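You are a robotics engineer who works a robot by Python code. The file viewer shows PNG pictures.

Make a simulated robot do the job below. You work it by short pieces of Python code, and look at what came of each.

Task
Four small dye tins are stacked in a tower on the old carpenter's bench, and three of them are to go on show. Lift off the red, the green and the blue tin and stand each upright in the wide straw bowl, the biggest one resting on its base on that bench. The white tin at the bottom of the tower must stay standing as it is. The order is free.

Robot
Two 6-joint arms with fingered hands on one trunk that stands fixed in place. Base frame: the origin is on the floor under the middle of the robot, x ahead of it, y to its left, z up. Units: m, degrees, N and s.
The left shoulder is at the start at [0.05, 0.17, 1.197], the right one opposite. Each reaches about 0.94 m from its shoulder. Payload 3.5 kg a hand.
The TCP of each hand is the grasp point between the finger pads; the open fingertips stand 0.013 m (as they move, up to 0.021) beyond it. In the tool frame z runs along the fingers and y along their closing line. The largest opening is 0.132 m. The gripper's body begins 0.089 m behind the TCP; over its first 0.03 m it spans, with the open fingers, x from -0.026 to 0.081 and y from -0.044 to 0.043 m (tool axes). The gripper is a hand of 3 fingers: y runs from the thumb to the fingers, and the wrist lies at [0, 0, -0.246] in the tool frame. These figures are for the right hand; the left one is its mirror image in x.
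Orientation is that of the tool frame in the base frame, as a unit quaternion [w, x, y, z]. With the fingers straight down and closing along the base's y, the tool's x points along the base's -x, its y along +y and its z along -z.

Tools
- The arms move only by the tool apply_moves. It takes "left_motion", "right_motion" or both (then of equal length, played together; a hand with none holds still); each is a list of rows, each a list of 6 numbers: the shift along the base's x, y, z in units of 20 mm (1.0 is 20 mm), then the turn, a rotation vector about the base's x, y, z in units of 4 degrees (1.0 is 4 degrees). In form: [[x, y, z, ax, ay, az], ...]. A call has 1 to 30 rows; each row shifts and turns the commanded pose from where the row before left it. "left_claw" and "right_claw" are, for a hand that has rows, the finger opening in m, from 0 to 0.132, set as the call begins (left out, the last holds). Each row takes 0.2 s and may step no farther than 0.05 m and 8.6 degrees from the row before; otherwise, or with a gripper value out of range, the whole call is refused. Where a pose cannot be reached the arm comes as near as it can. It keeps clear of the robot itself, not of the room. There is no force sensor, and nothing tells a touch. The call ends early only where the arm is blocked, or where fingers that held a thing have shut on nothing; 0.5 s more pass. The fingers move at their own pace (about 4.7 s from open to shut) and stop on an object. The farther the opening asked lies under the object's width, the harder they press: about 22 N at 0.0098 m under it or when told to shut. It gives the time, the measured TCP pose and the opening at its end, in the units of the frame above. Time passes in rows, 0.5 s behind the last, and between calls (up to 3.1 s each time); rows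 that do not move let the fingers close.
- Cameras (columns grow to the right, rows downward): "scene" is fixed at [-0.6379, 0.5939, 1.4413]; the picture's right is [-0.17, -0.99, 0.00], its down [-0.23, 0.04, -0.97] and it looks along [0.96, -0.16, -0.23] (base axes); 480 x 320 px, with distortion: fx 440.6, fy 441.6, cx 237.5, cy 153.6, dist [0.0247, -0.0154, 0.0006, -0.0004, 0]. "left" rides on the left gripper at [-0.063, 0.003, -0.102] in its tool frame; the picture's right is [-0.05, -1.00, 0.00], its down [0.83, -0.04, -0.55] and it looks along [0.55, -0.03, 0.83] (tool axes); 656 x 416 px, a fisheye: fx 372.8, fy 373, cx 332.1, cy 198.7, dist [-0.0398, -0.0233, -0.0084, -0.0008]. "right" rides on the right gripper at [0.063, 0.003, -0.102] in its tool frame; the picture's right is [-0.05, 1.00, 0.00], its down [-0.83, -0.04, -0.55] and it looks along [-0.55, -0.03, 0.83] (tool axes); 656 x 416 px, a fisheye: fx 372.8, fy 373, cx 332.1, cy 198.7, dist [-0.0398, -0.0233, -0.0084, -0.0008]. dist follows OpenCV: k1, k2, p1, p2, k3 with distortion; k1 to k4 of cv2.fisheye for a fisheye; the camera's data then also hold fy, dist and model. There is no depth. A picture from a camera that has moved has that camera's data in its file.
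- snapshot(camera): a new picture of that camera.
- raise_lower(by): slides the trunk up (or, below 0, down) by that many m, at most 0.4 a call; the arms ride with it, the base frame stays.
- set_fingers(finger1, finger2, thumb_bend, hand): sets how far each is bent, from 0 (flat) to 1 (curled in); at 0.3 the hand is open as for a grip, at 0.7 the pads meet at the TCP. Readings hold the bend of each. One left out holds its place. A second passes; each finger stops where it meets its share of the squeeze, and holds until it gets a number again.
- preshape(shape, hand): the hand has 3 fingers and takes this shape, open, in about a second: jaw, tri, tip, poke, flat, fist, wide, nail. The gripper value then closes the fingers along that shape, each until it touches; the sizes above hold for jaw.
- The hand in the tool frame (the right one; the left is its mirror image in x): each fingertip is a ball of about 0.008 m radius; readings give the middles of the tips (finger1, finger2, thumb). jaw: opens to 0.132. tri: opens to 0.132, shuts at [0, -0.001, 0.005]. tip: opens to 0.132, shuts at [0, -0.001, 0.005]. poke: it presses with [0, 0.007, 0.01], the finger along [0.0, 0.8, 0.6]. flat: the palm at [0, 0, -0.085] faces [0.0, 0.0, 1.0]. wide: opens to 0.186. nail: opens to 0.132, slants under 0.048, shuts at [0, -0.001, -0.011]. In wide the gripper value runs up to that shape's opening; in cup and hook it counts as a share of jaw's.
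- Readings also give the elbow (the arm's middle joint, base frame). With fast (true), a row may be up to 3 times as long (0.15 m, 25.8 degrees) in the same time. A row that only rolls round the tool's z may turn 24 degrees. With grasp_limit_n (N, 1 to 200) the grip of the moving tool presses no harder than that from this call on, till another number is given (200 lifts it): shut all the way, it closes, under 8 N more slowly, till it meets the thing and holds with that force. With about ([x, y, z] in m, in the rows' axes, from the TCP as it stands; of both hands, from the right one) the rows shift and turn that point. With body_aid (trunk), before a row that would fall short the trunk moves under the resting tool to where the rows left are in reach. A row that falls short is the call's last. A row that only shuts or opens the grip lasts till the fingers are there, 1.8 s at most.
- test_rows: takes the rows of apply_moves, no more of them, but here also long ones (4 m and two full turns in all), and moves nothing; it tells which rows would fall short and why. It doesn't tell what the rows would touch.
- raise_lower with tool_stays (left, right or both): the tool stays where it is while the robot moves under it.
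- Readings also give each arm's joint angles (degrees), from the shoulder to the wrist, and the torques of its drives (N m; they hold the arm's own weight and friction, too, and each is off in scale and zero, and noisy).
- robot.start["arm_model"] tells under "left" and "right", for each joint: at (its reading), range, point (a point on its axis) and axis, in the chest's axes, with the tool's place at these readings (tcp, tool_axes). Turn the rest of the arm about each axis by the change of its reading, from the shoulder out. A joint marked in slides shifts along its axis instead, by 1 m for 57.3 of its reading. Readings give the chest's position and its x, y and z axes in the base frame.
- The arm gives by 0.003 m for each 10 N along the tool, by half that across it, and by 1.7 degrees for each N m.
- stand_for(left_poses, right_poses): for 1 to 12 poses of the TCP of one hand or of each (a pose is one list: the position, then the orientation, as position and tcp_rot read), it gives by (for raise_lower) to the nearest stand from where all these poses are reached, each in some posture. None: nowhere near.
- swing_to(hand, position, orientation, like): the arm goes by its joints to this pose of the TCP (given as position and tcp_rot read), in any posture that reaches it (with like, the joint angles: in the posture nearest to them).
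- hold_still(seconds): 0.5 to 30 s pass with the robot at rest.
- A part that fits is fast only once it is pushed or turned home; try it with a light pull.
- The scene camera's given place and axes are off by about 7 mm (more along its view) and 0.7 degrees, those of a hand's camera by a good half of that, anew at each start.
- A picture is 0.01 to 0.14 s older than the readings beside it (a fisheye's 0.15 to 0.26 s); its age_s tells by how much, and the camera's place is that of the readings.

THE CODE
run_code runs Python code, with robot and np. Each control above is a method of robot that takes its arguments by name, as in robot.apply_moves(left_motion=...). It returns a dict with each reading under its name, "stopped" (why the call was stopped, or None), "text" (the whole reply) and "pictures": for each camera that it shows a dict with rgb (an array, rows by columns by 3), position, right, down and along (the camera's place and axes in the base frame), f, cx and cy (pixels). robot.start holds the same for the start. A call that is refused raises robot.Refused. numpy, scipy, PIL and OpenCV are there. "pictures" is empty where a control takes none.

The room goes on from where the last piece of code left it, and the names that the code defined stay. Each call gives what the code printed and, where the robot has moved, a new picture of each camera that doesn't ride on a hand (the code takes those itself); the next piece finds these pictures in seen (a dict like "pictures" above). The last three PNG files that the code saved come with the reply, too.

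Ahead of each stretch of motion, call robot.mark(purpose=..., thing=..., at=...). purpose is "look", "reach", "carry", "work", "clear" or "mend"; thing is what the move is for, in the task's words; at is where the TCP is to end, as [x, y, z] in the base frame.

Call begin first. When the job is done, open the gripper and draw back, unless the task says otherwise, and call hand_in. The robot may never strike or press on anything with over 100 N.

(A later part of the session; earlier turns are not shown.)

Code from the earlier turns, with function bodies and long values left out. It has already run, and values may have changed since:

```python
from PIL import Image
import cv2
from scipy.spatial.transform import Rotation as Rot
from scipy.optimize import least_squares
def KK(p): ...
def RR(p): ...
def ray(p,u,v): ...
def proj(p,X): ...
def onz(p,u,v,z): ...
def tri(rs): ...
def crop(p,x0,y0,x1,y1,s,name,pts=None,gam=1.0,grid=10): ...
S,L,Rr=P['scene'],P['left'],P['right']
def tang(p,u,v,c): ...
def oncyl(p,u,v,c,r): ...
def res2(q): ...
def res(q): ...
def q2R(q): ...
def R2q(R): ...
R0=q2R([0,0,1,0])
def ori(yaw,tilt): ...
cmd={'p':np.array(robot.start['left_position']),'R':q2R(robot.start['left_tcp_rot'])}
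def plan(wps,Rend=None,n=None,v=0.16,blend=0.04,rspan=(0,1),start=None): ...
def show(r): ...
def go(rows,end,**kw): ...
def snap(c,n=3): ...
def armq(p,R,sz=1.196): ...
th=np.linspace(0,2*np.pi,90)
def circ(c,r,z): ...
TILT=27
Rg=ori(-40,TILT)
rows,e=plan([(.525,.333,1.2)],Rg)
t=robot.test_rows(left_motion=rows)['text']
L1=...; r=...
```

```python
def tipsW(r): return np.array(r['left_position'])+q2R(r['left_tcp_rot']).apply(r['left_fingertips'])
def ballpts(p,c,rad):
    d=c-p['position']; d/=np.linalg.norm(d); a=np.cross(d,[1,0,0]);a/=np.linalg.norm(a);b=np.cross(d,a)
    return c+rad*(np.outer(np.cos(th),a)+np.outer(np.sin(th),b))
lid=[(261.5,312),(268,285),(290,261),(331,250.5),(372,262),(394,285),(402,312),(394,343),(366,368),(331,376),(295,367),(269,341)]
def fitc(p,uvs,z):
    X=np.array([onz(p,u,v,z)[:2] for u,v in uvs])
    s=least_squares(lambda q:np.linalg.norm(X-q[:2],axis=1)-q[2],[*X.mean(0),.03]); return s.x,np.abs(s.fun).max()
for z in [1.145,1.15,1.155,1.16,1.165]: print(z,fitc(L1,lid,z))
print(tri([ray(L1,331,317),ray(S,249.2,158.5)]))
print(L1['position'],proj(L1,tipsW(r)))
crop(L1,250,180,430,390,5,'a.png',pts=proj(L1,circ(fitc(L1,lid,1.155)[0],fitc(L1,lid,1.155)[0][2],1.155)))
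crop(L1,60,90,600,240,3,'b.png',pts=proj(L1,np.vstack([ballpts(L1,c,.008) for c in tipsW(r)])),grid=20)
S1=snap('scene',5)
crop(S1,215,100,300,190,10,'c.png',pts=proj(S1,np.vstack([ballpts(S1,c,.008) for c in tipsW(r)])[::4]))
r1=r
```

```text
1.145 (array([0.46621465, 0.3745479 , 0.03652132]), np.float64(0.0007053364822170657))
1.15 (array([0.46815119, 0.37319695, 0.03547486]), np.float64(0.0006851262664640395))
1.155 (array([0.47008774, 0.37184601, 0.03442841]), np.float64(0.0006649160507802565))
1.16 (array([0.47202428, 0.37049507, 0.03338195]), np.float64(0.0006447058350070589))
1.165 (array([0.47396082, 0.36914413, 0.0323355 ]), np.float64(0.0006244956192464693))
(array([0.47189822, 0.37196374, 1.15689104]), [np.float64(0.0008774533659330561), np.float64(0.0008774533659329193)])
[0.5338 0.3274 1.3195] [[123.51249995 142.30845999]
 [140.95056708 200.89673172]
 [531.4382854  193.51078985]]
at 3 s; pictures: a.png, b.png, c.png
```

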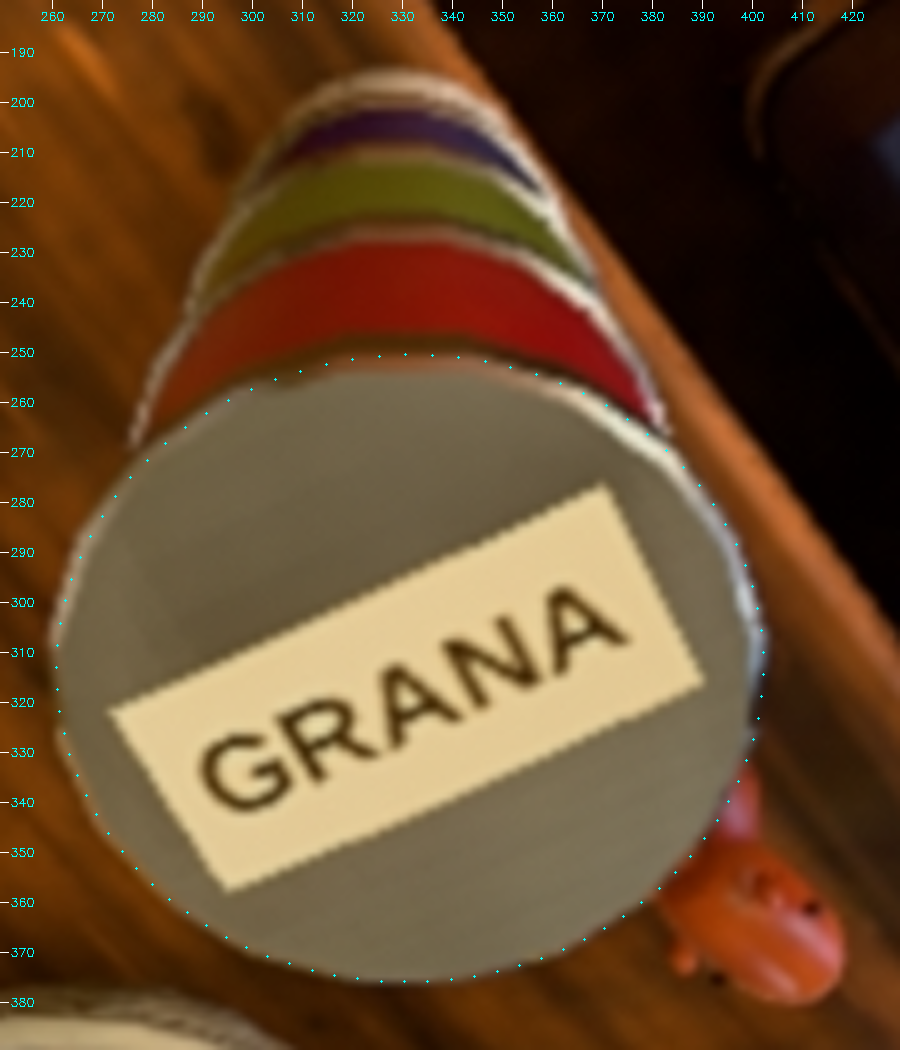

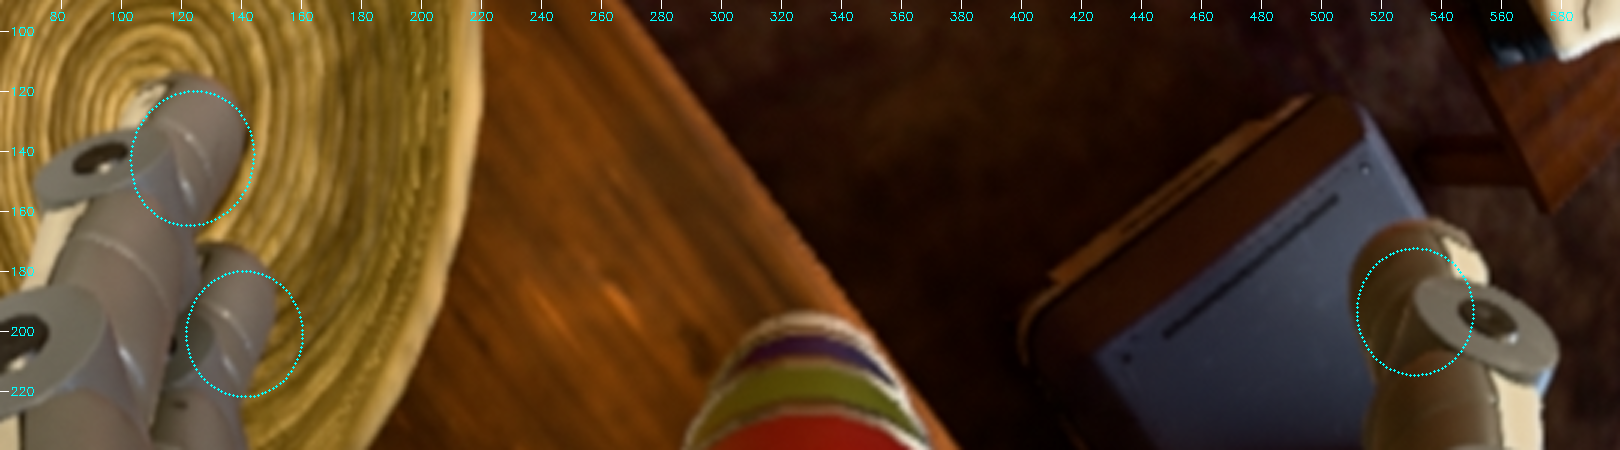

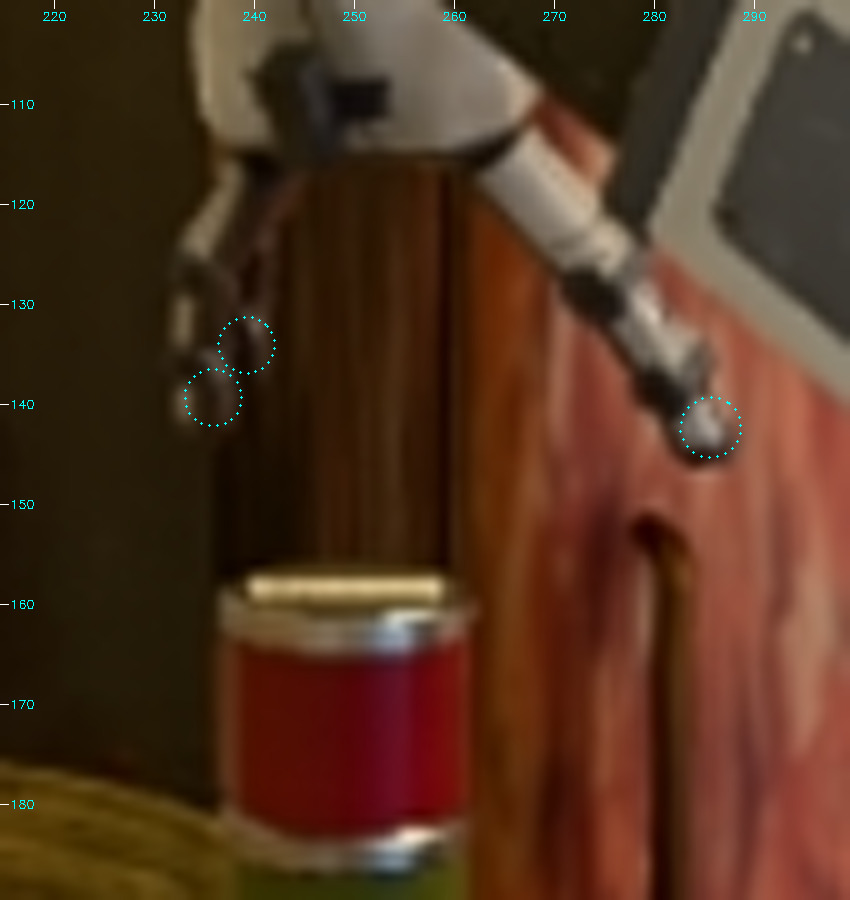

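```python
def cL(p):
    q=dict(p); q['position']=np.array(p['position'])+0.003*np.array(p['down'])+0.0012*np.array(p['right']); return q
def cS(p):
    q=dict(p); q['cx']=p['cx']-0.7; q['cy']=p['cy']+1.0; return q
Lc,L1c,Sc=cL(L),cL(L1),cS(S1)
print(tri([ray(L1c,331,317.5),ray(Sc,249.2,158.5)]),fitc(L1c,lid,1.16))
c=np.array([.4695,.3715])
for v in [161.5,164.7,183.5,186.5,205.5,208.5,226.5,230]: print(v,oncyl(Sc,249.3,v,c,.0335))
for uv in [(147,220),(165,228),(148,262),(145,265)]: print(uv,oncyl(Lc,*uv,c,.0325))
print([tang(Lc,*uv,c) for uv in [(174,250),(160,287),(146,314)]])
def ortho(p,c,z,half=.18,res=.0005):
    g=np.arange(-half,half,res); X,Y=np.meshgrid(c[0]+g,c[1]-g)
    Z=z(np.hypot(X-c[0],Y-c[1])) if callable(z) else z+0*X
    uv=proj(p,np.stack([X.ravel(),Y.ravel(),Z.ravel()],1)).reshape(*X.shape,2).astype(np.float32)
    return cv2.remap(p['rgb'],uv[...,0],uv[...,1],cv2.INTER_CUBIC)
a=np.hstack([ortho(Lc,(.715,.52),.93),ortho(L1c,(.715,.52),.93)])
for k in (0,720):
    for rr in (2,100,200): cv2.circle(a,(360+k,360),rr,(0,255,255),1)
Image.fromarray(a).save('a.png')
crop(L1c,250,180,430,390,5,'b.png',pts=proj(L1c,np.vstack([circ(c,.0334,1.16-.059*i) for i in range(5)])))
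```

```text
(array([0.46961415, 0.37135803, 1.16029655]), [np.float64(7.43855081073526e-05), np.float64(7.438550810744239e-05)]) (array([0.46878488, 0.37145006, 0.0334608 ]), np.float64(0.000646228634288773))
161.5 [0.43658859 0.37775214 1.1607638 ]
164.7 [0.43657821 0.37769726 1.15229277]
183.5 [0.43651853 0.37737135 1.10193298]
186.5 [0.43650922 0.37731878 1.09380243]
205.5 [0.43645162 0.37698218 1.0416976 ]
208.5 [0.43644275 0.37692845 1.03337322]
226.5 [0.43639089 0.3766026  0.98286228]
230 [0.43638108 0.37653854 0.97292736]
(147, 220) [0.50188446 0.36876199 0.91753686]
(165, 228) [0.49165054 0.34771758 0.91679511]
(148, 262) [0.49132511 0.34741859 0.97301148]
(145, 265) [0.4923907  0.34842911 0.97882834]
[np.float64(-0.029335398197297552), np.float64(-0.03172505940502532), np.float64(-0.0287264593648269)]
at 3 s; pictures: a.png, b.png
```

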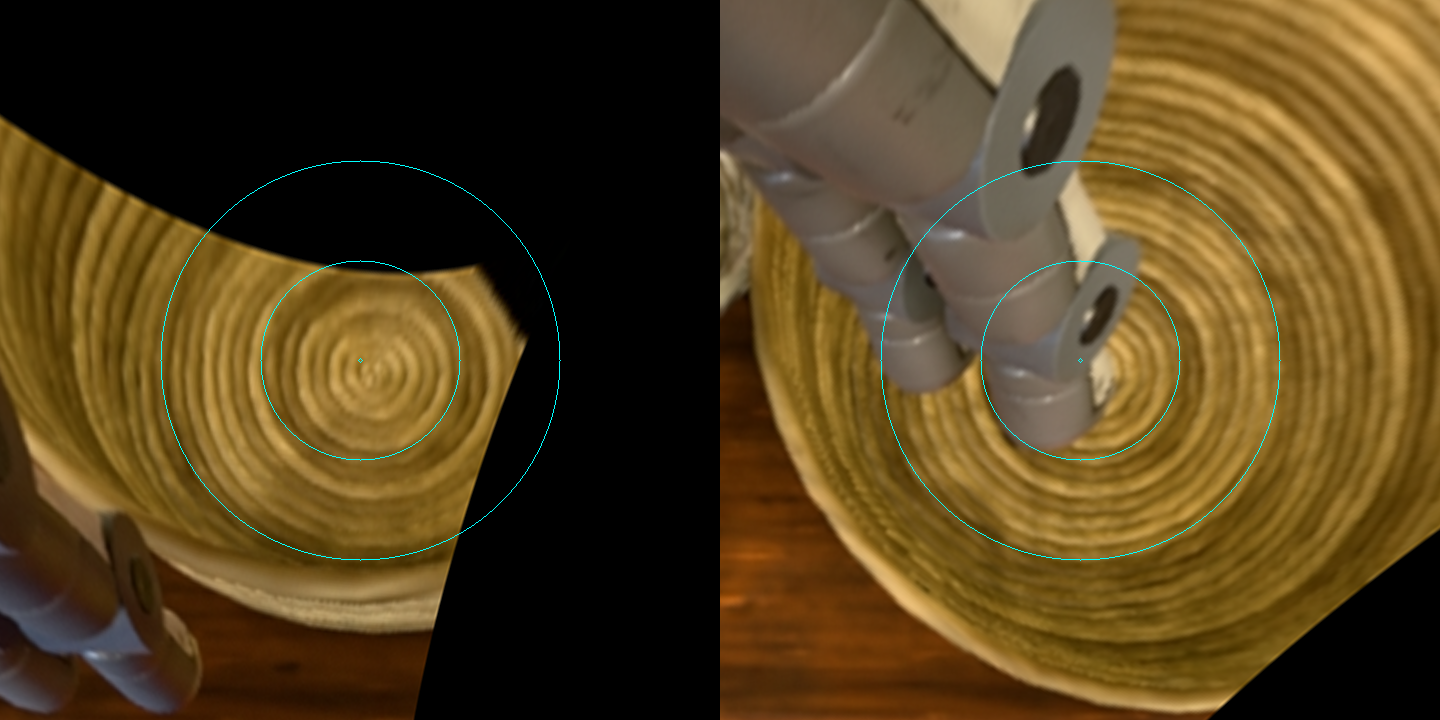

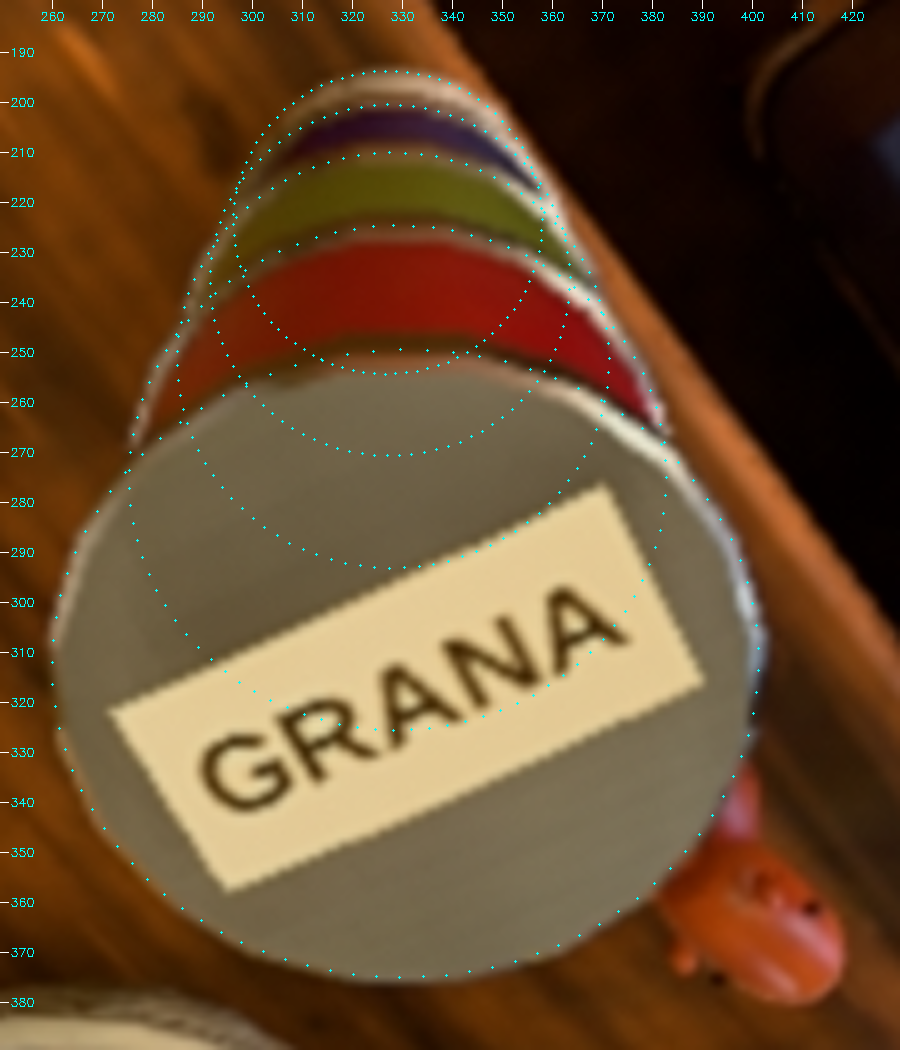

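```python
cmd['p']=cmd['p']+np.array([-.001,-.0007,0])
TC=np.array([.469,.3715]); TOP=1.1605; H=.0593; DG=.027
def tcp_for(c,ztop,R): return np.array([c[0],c[1],ztop-DG])-R.apply([0,0,.012])
g=tcp_for(TC,TOP,Rg); print(g,armq(g,Rg),armq(tcp_for(TC,TOP-2*H,Rg),Rg))
rows,e=plan([g+[0,0,.04],g],Rg,n=7)
t=robot.test_rows(left_motion=rows)['text'];print(t)
if t.startswith('every'):
    robot.mark(purpose='reach',thing='red tin',at=g.tolist())
    r=go(rows,e,left_claw=0.088)
    L2=cL(snap('left')); S2=cS(snap('scene'))
    crop(L2,0,0,656,416,2,'a.png',grid=40,pts=proj(L2,np.vstack([circ(TC,.0334,TOP)]+[ballpts(L2,c,.008)[::3] for c in tipsW(r)])))
    crop(S2,215,120,300,210,10,'c.png',pts=proj(S2,np.vstack([ballpts(S2,c,.008) for c in tipsW(r)])[::4]))
    print(tipsW(r),np.linalg.norm(tipsW(r)[:,:2]-TC,axis=1)); r2=r
```

```text
[0.46482668 0.37500183 1.14419208] [  0.461  21.277 104.584] [ 0.433  6.475 91.386]
every row is in reach
left fingertips at the last pose, as now bent (base frame): [[0.522, 0.424, 1.146], [0.506, 0.437, 1.135], [0.418, 0.317, 1.141]]
stopped None
time 5.2
left_position [0.4647, 0.3745, 1.1441]
left_tcp_rot [0.221, 0.333, 0.913, -0.08]
left_grip_width 0.0872
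left_bend [0.44, 0.44, 0.44]
left_fingertips [[-0.0123, 0.052, 0.0055], [0.0115, 0.0508, 0.006], [0.0004, -0.0529, 0.0047]]
left_joint angles [40.2, 111.5, 0.0, 2.3, 27.7, -104.5, 18.6]
left_joint torques [-0.75, 9.33, -0.27, 7.98, 0.34, 0.11, -0.22]
chest position [0.0021, -0.0002, 1.1946]
err [-0.0001 -0.0005 -0.0001] [-0.07 -0.19 -0.06]
[[0.50846431 0.40563852 1.14488601]
 [0.4916726  0.41820773 1.13356421]
 [0.43202751 0.3328633  1.13967811]] [0.05218113 0.05191974 0.05347672]
at 5 s; pictures: scene, a.png, c.png
```

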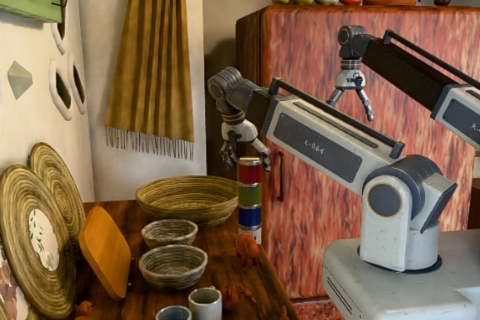

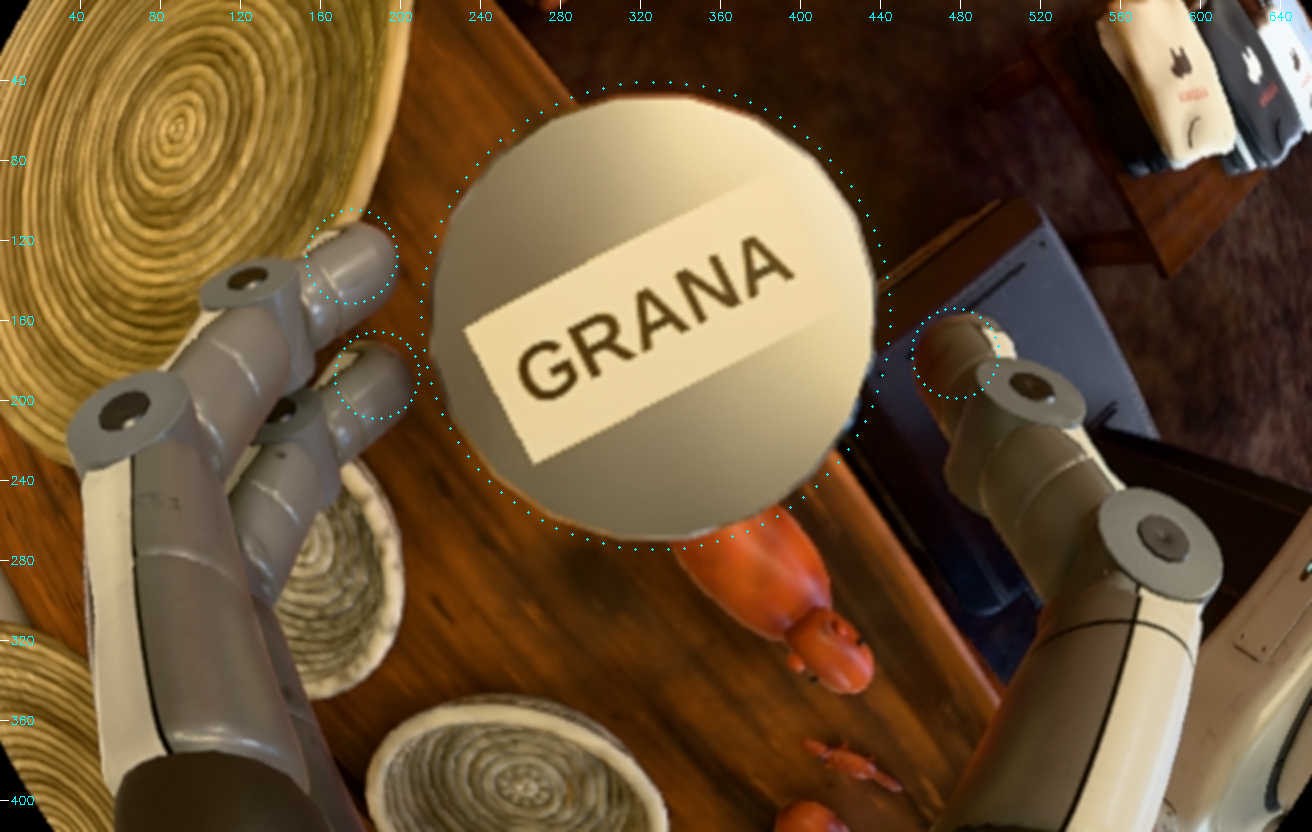

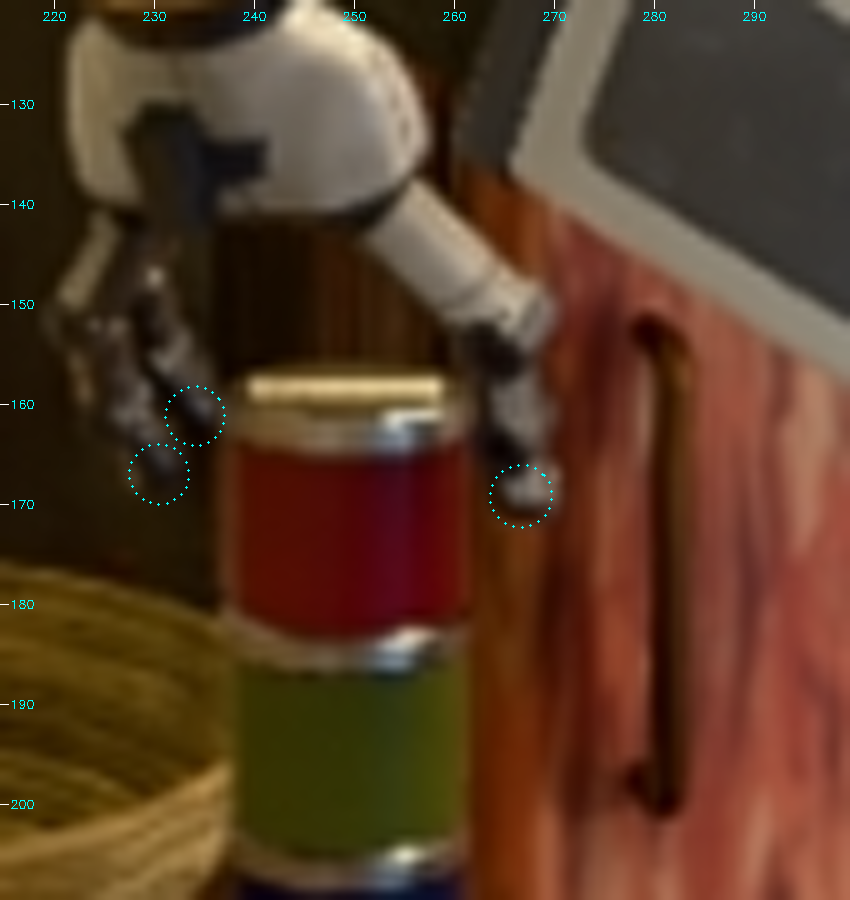

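```python
L2r=snap('left')
lid2=[(215.5,160),(224,112),(254,70),(326,46.5),(394,68),(427,108),(438,155),(428,205),(385,253),(326,270),(268,256),(229,212)]
for z in [1.145,1.15,1.155,1.16]: print(z,fitc(L1,lid,z),fitc(L2r,lid2,z))
for a,b in [((271.3,321.5),(232,164.3)),((295,358),(266.7,231.5))]: print(tri([ray(L1,*a),ray(L2r,*b)]))
print('bowl',tri([ray(L,19,55),ray(L2r,88.3,64.3)]),tri([ray(L,19,55),ray(L2r,88.3,64.3),ray(Rr,638.7,117)]))
for p,rr in [(L,robot.start),(L1,r1),(L2r,r2)]:
    Ri=q2R(rr['left_tcp_rot']).inv(); print(Ri.apply(p['position']-np.array(rr['left_position'])),Ri.apply(p['along']),Ri.apply(p['right']))
crop(L2r,140,30,520,290,3,'a.png',grid=20,pts=proj(L2r,np.vstack([ballpts(L2r,c,.008)[::3] for c in tipsW(r)])))
a=np.hstack([ortho(L,(.72,.514),.93),ortho(L2r,(.72,.514),.93)])
for k in (0,720):
    for rr in (2,100,160,200): cv2.circle(a,(360+k,360),rr,(0,255,255),1)
Image.fromarray(a).save('b.png')
```

```text
1.145 (array([0.46621465, 0.3745479 , 0.03652132]), np.float64(0.0007053364822170657)) (array([0.47207687, 0.37098677, 0.03661316]), np.float64(0.000679522583140045))
1.15 (array([0.46815119, 0.37319695, 0.03547486]), np.float64(0.0006851262664640395)) (array([0.47212466, 0.3710001 , 0.03505515]), np.float64(0.0006506067287564074))
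1.155 (array([0.47008774, 0.37184601, 0.03442841]), np.float64(0.0006649160507802565)) (array([0.47217245, 0.37101343, 0.03349714]), np.float64(0.0006216908745654282))
1.16 (array([0.47202428, 0.37049507, 0.03338195]), np.float64(0.0006447058350070589)) (array([0.47222025, 0.37102676, 0.03193914]), np.float64(0.0005927750202114196))
(array([0.48742163, 0.39385437, 1.1596025 ]), [np.float64(0.0007081837696865277), np.float64(0.0007081837696865642)])
(array([0.46645567, 0.39653826, 1.16333406]), [np.float64(0.0003978272967104324), np.float64(0.0003978272967103616)])
bowl (array([0.72147513, 0.51396398, 0.92609137]), [np.float64(0.0017483083272528737), np.float64(0.0017483083272527061)]) (array([0.72093532, 0.51398245, 0.92601689]), [np.float64(0.0021141768713581243), np.float64(0.001473902241156737), np.float64(0.000980549721681876)])
[-0.06320127  0.00390127 -0.0994346 ] [ 0.55443763 -0.02843763  0.83176908] [-5.27000918e-02 -9.98599908e-01  9.91799816e-04]
[-0.06373623  0.00378148 -0.10151893] [ 0.55378725 -0.03072013  0.83200739] [-0.05231399 -0.99859261 -0.00202198]
[-0.06172144  0.00315257 -0.1013981 ] [ 0.5557715  -0.02965177  0.83070552] [-5.47668847e-02 -9.98567056e-01  9.23818169e-04]
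at 5 s; pictures: a.png, b.png
```

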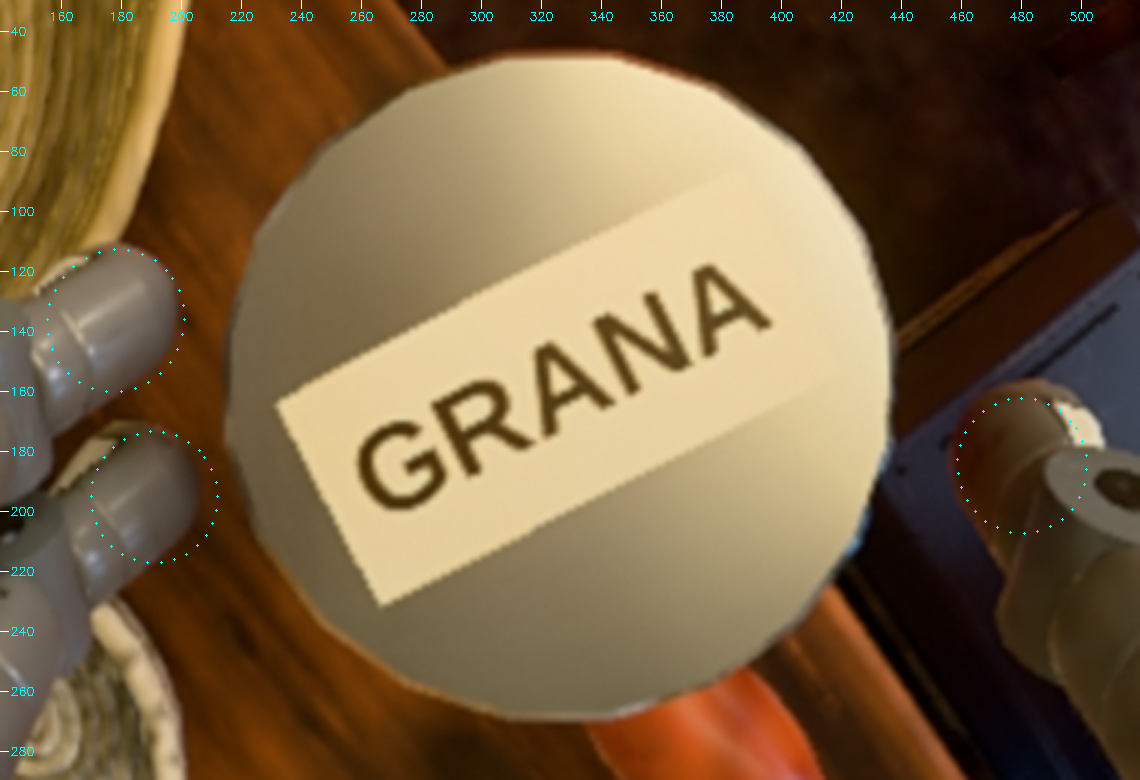

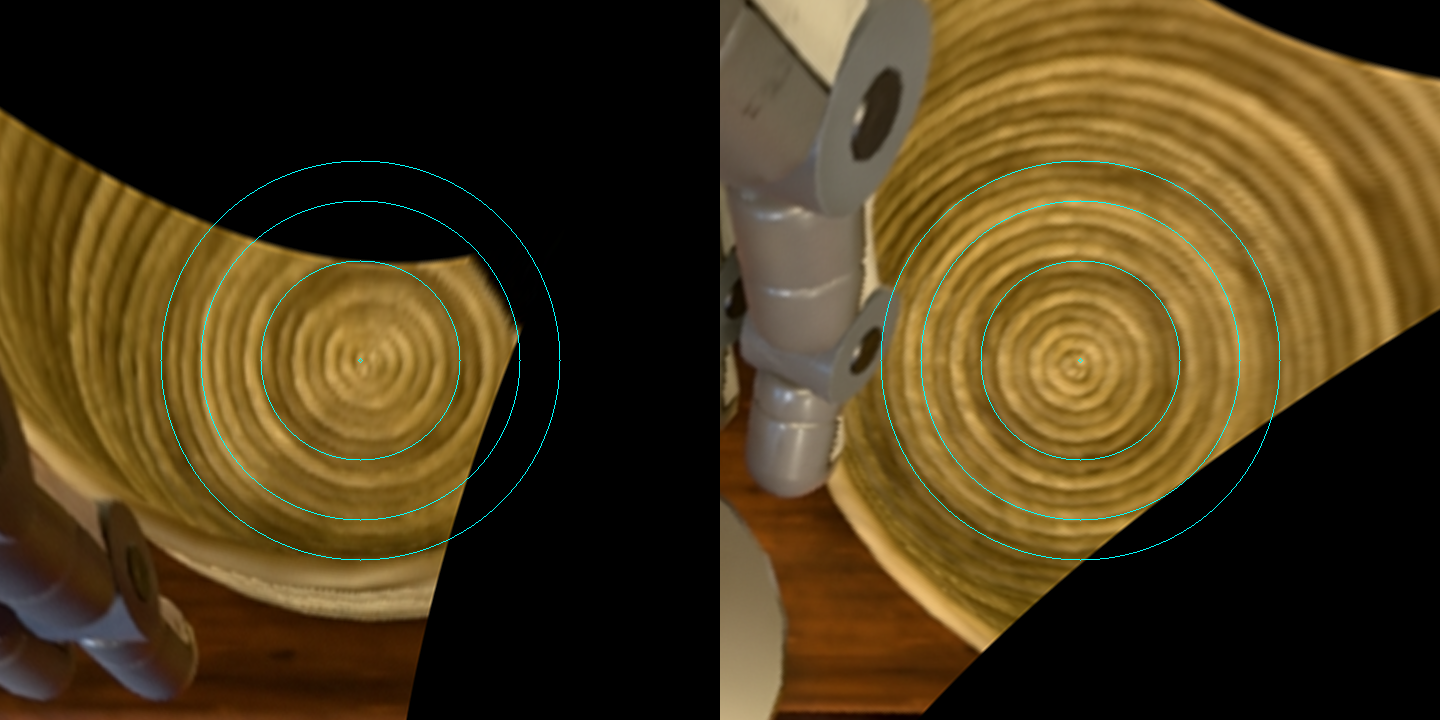

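```python
def cL(p):
    q=dict(p); q['position']=np.array(p['position'])+0.0013*np.array(p['down'])+0.001*np.array(p['right']); return q
def cS(p):
    q=dict(p); q['cx']=p['cx']-0.6; q['cy']=p['cy']+0.3; return q
TC=np.array([.4697,.371]); TOP=1.1575; DG=.026
def tcp_for(c,ztop,R): return np.array([c[0],c[1],ztop-DG])-R.apply([0,0,.005])
g=tcp_for(TC,TOP,Rg); print(g)
rows,e=plan([g],Rg,n=2)
robot.mark(purpose='reach',thing='red tin',at=g.tolist())
r=go(rows+[[0]*6]*5,e,left_claw=0.045,grasp_limit_n=15)
L3=cL(snap('left')); S3=cS(snap('scene'))
crop(L3,0,0,656,416,2,'a.png',grid=40,pts=proj(L3,np.vstack([circ(TC,.033,TOP)]+[ballpts(L3,c,.008)[::3] for c in tipsW(r)])))
crop(S3,215,140,300,250,9,'c.png')
print(tipsW(r),np.linalg.norm(tipsW(r)[:,:2]-TC,axis=1)); r3=r
```

```text
[0.46796112 0.3724591  1.13595503]
stopped None
time 6.8
left_position [0.4686, 0.3727, 1.1363]
left_tcp_rot [0.221, 0.332, 0.914, -0.079]
left_grip_width 0.0559
left_bend [0.54, 0.54, 0.52]
left_fingertips [[-0.0121, 0.0344, 0.0048], [0.0119, 0.0347, 0.0051], [0.0002, -0.0391, 0.004]]
left_joint angles [39.6, 110.5, 0.0, 2.2, 27.4, -103.4, 18.6]
left_joint torques [-0.79, 9.47, -0.24, 7.05, 0.51, 0.07, -0.24]
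chest position [0.0021, -0.0002, 1.1946]
err [0.0006 0.0002 0.0003] [ 0.01 -0.19  0.11]
[[0.50060241 0.39078018 1.13762768]
 [0.48452997 0.40464091 1.12641443]
 [0.4447914  0.34165168 1.132558  ]] [0.0366908  0.03676464 0.03849366]
at 7 s; pictures: scene, a.png, c.png
```

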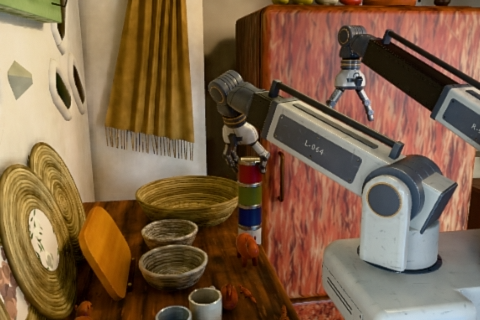

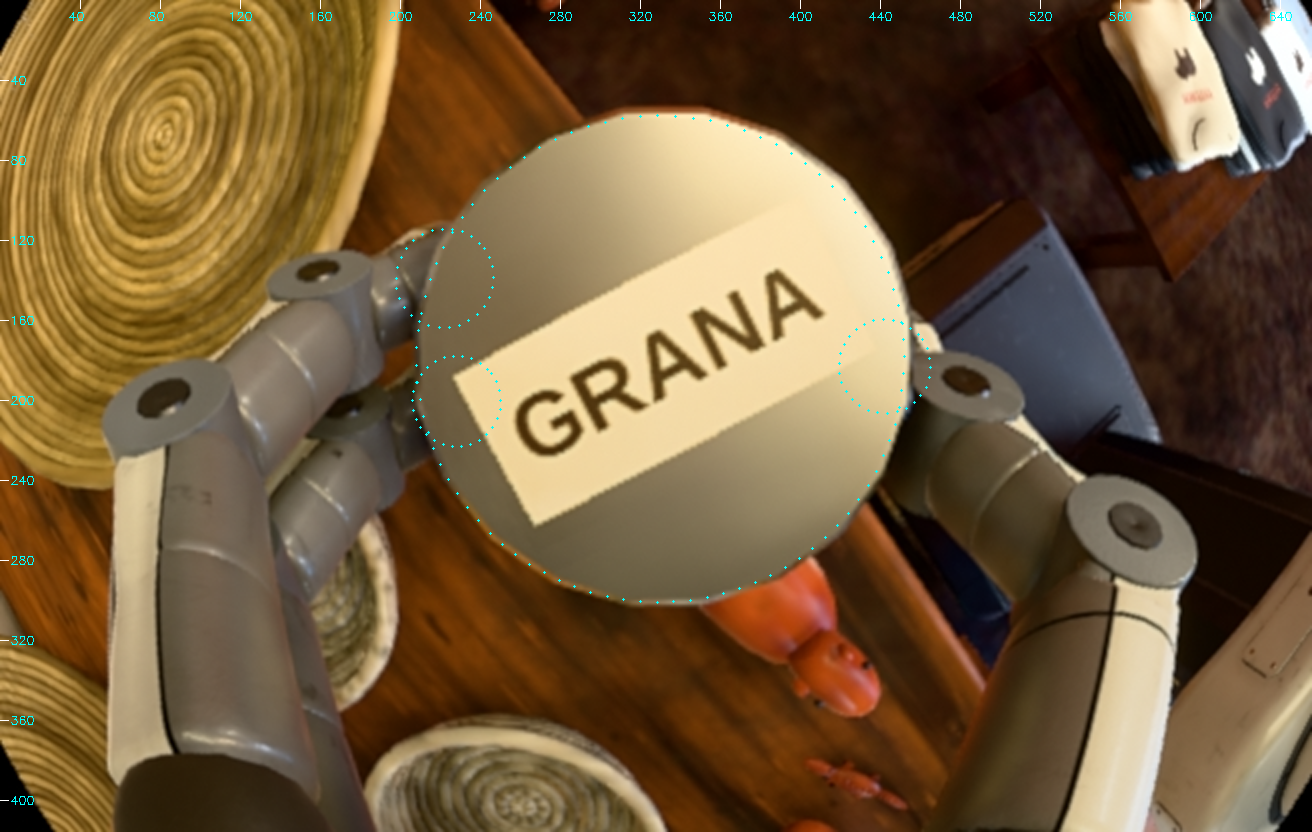

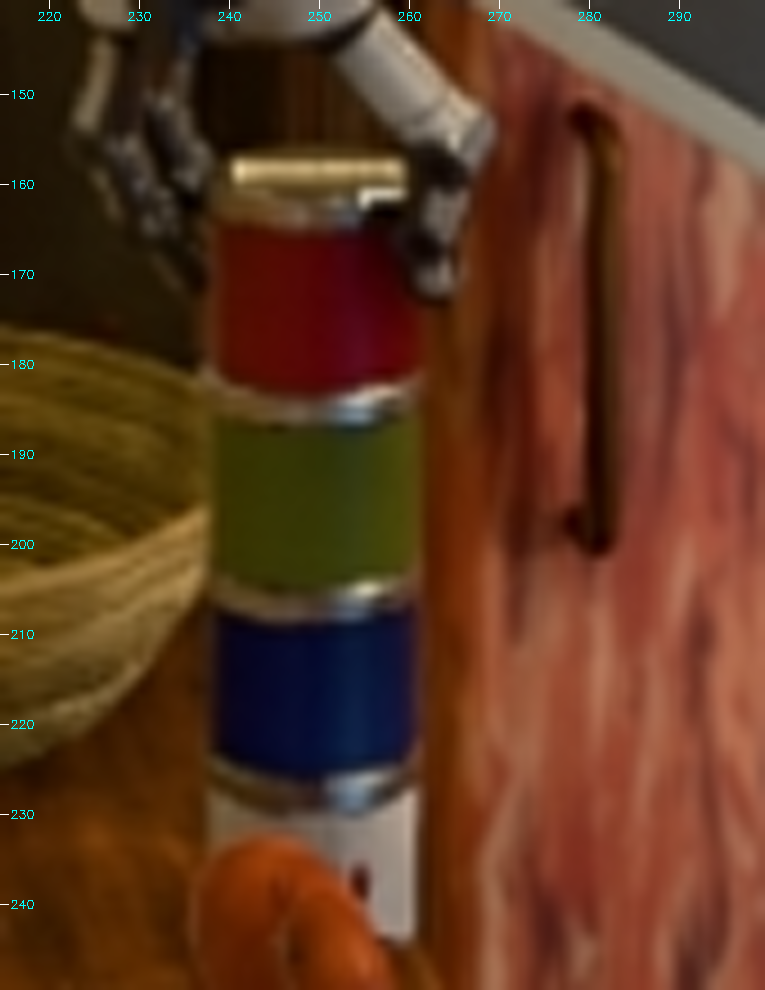

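```python
R3=snap('right'); crop(R3,328,0,656,416,3,'a.png',grid=20)
B=np.array([.721,.513]); FL=.928; RHO=.044
def spot(al): a=np.radians(27.2+al); return B+RHO*np.array([np.cos(a),np.sin(a)])
def trace(rows,start=None):
    st=start or cmd; p=st['p'].copy(); R=st['R']
    for w in rows:
        p=p+np.array(w[:3])*.02; R=Rot.from_rotvec(np.array(w[3:])*4,degrees=True)*R; print(np.round(p,3),armq(p,R),round(np.linalg.norm(w[3:])*4,1))
Rp=ori(20,TILT); pl=tcp_for(spot(0),FL+H,Rp); print(pl)
rows,e=plan([cmd['p']+[0,0,.04],pl+[-.025,-.013,.11],pl+[0,0,.012]],Rp,n=20,blend=.06,rspan=(.1,.8))
trace(rows);print(robot.test_rows(left_motion=rows)['text'])
```

```text
[0.75800126 0.53233594 0.96575503]
[0.468 0.372 1.142] [  0.461  20.932 104.05 ] 0.0
[0.468 0.372 1.152] [  0.465  22.092 105.079] 0.0
[0.472 0.375 1.164] [  0.474  23.3   106.1  ] 0.0
[0.488 0.384 1.166] [  0.489  22.713 104.972] 1.0
[0.507 0.394 1.161] [  0.5   21.63 101.88] 4.4
[0.528 0.406 1.153] [ 0.511 20.216 98.235] 5.0
[0.551 0.419 1.144] [ 0.523 18.676 94.312] 5.5
[0.576 0.433 1.135] [ 0.538 17.083 90.285] 5.9
[0.603 0.447 1.125] [ 0.555 15.482 86.318] 6.2
[0.629 0.462 1.115] [ 0.574 13.916 82.575] 6.3
[0.656 0.477 1.105] [ 0.595 12.423 79.198] 6.3
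[0.683 0.491 1.095] [ 0.617 11.036 76.298] 6.2
[0.707 0.505 1.083] [ 0.638  9.558 73.715] 5.9
[0.726 0.515 1.066] [ 0.654  7.791 71.241] 5.5
[0.739 0.522 1.045] [ 0.666  5.877 69.175] 1.7
[0.746 0.526 1.024] [ 0.672  4.058 67.36 ] 0.0
[0.751 0.529 1.007] [ 0.676  2.526 65.832] 0.0
[0.754 0.53  0.993] [ 0.68   1.345 64.653] 0.0
[0.757 0.532 0.983] [ 0.682  0.527 63.838] 0.0
[0.758 0.532 0.978] [ 0.684  0.079 63.39 ] 0.0
every row is in reach
left fingertips at the last pose, as now bent (base frame): [[0.758, 0.57, 0.98], [0.738, 0.562, 0.969], [0.773, 0.496, 0.975]]
at 7 s; pictures: scene, a.png
```

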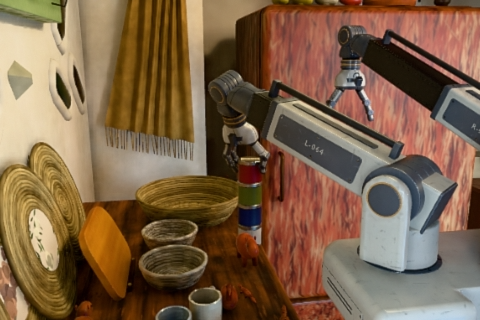

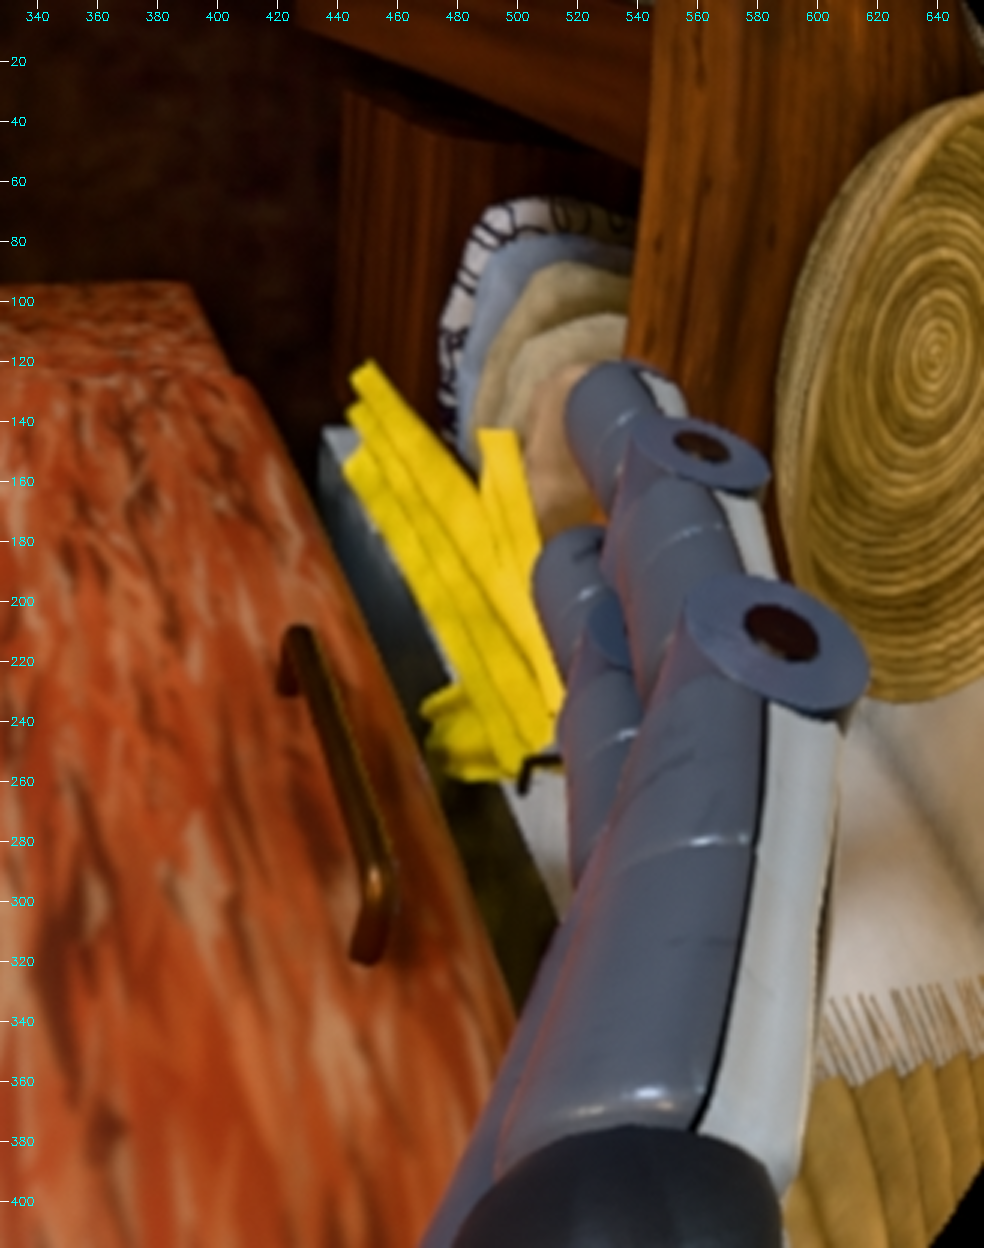

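```python
best=min((tri([ray(R3,620,359),ray(S3,u,126+(u-106)*17/87)]) for u in range(106,194)),key=lambda t:t[1][0]); print('scarf',best)
rows,e=plan([cmd['p']+[0,0,.05],pl+[-.025,-.013,.11],pl+[0,0,.013]],Rp,n=20,blend=.06,rspan=(.1,.8))
if best[0][0]>.86 and robot.test_rows(left_motion=rows)['text'].startswith('every'):
    robot.mark(purpose='carry',thing='red tin',at=pl.tolist())
    r=go(rows,e); r4=r
    L4=cL(snap('left')); S4=cS(snap('scene'))
    crop(L4,0,0,656,416,2,'a.png',grid=40,pts=proj(L4,np.vstack([circ(spot(0),.033,FL+H+.013),circ(B,.05,FL),circ(B,.08,FL)])))
    crop(S4,130,110,290,250,7,'c.png',pts=proj(S4,circ(spot(0),.033,FL+H+.013)[::3]))
```

```text
scarf (array([1.20257285, 0.63842298, 1.08926485]), [np.float64(0.00030556721436225654), np.float64(0.00030556721436246335)])
stopped None
time 11.8
left_position [0.7584, 0.5318, 0.9786]
left_tcp_rot [0.23, -0.169, 0.958, 0.04]
left_grip_width 0.0559
left_bend [0.54, 0.54, 0.52]
left_fingertips [[-0.0121, 0.0344, 0.0048], [0.0119, 0.0347, 0.0051], [0.0002, -0.0391, 0.004]]
left_joint angles [28.3, 90.4, 0.0, 15.0, 4.3, -63.6, 80.7]
left_joint torques [0.0, 16.78, -0.29, -0.23, 0.09, 0.33, -0.19]
chest position [0.0026, -0.0001, 1.1946]
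err [ 0.0004 -0.0005 -0.0002] [-0.06 -0.01 -0.01]
at 12 s; pictures: scene, a.png, c.png
```

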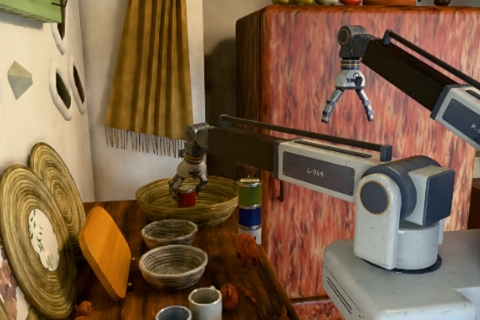

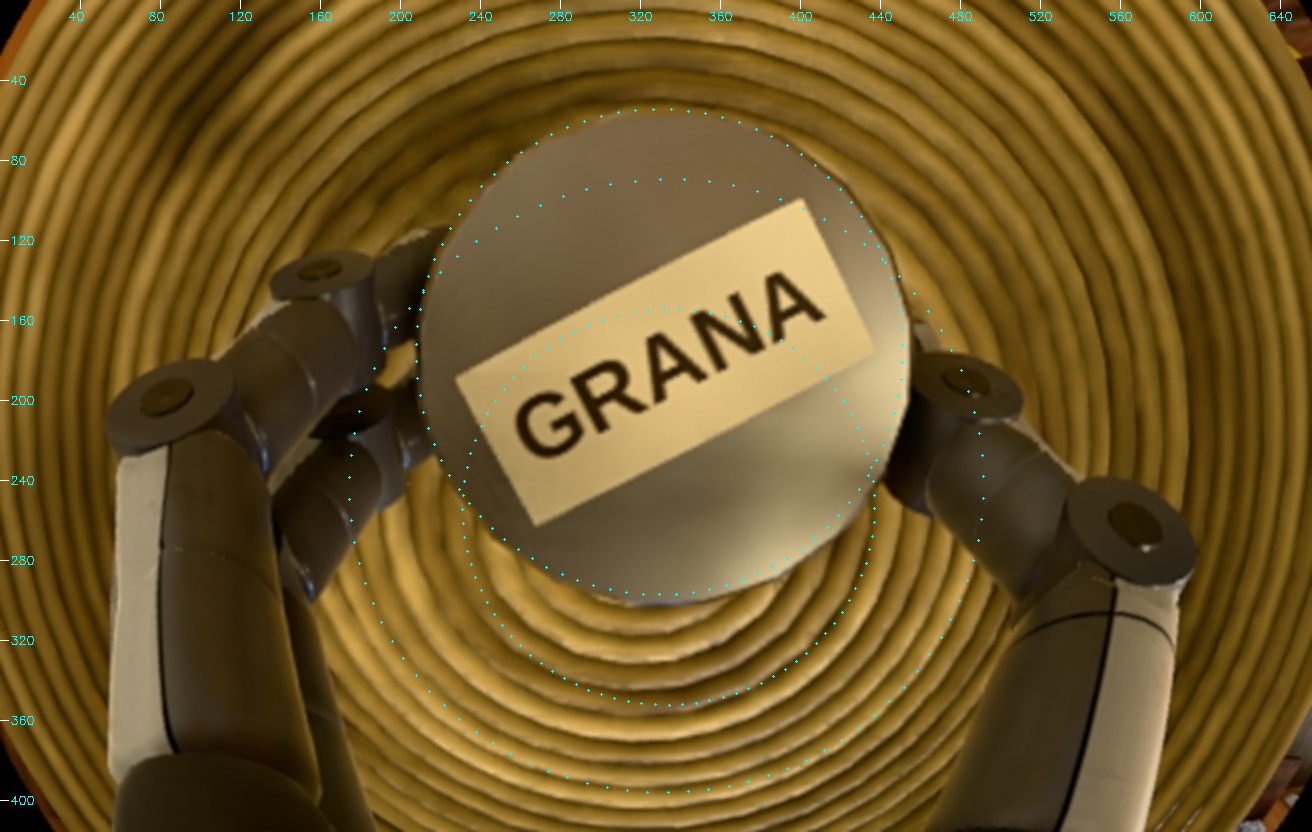

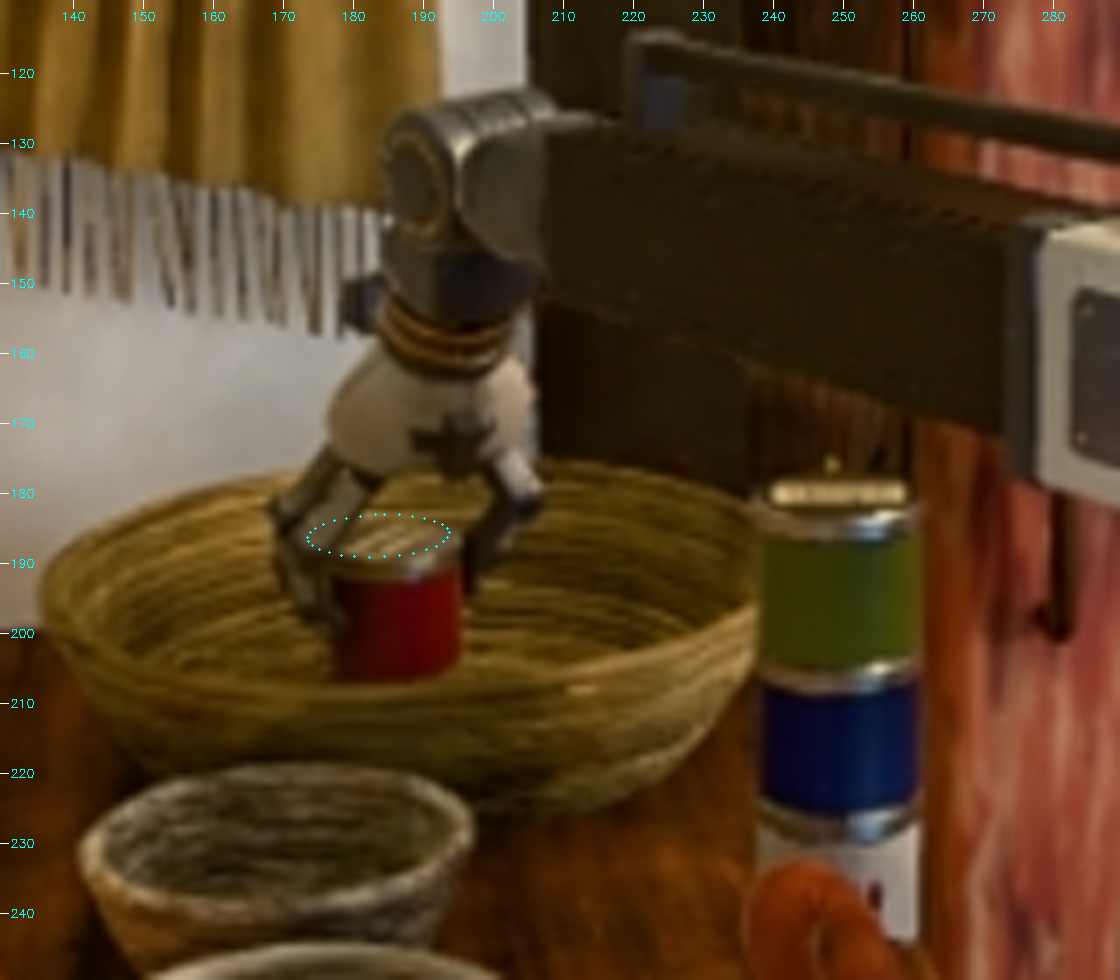

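```python
def hp(a,s1=1.5,s2=12):
    g=np.log(a.astype(np.float32).mean(2)+15); return cv2.GaussianBlur(g,(0,0),s1)-cv2.GaussianBlur(g,(0,0),s2)
L2c=cL(L2r)
o4=ortho(L4,B,FL); o2=ortho(L2c,B,FL)
a=np.hstack([o4,o2])
for k in (0,720):
    for rr in (2,100,160,200): cv2.circle(a,(360+k,360),rr,(0,255,255),1)
Image.fromarray(a).save('a.png')
gg=np.arange(-.18,.18,.0005); X,Y=np.meshgrid(gg,-gg); rad=np.hypot(X,Y); ang=np.degrees(np.arctan2(Y,X))%360
m=((rad>.032)&(rad<.075)&(ang>130)&(ang<275))
for nm,pv in [('L2',L2c),('L3',L3),('L',cL(L))]:
  for z in np.arange(.912,.945,.004):
    A=hp(ortho(L4,B,z),2.5)[200:520,200:520]; Bm=hp(ortho(pv,B,z))[160:560,160:560]
    cc=cv2.matchTemplate(Bm,A,cv2.TM_CCORR_NORMED,mask=m[200:520,200:520].astype(np.float32))
    _,mx,_,loc=cv2.minMaxLoc(cc); print(nm,round(z,3),round(mx,3),(loc[0]-40)*.5,-(loc[1]-40)*.5)
```

```text
L2 0.912 0.539 16.5 3.5
L2 0.916 0.588 12.0 1.0
L2 0.92 0.647 7.5 -1.5
L2 0.924 0.699 3.0 -4.5
L2 0.928 0.738 -1.5 -7.0
L2 0.932 0.767 -6.0 -9.5
L2 0.936 0.781 -10.5 -12.0
L2 0.94 0.766 -15.5 -14.5
L2 0.944 0.736 -20.0 -17.5
L3 0.912 0.609 19.5 5.5
L3 0.916 0.651 15.0 3.0
L3 0.92 0.69 10.5 0.5
L3 0.924 0.731 6.0 -2.5
L3 0.928 0.761 1.5 -5.0
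L3 0.932 0.767 -3.5 -7.5
L3 0.936 0.762 -8.0 -10.0
L3 0.94 0.729 -12.5 -13.0
L3 0.944 0.688 -17.5 -16.0
L 0.912 0.63 9.0 17.5
L 0.916 0.659 8.0 11.5
L 0.92 0.693 6.5 6.5
L 0.924 0.73 5.5 1.0
L 0.928 0.75 4.0 -4.5
L 0.932 0.761 3.0 -10.0
L 0.936 0.775 1.5 -15.5
L 0.94 0.711 0.0 -20.0
L 0.944 0.235 -2.0 -20.0
at 12 s; pictures: a.png
```

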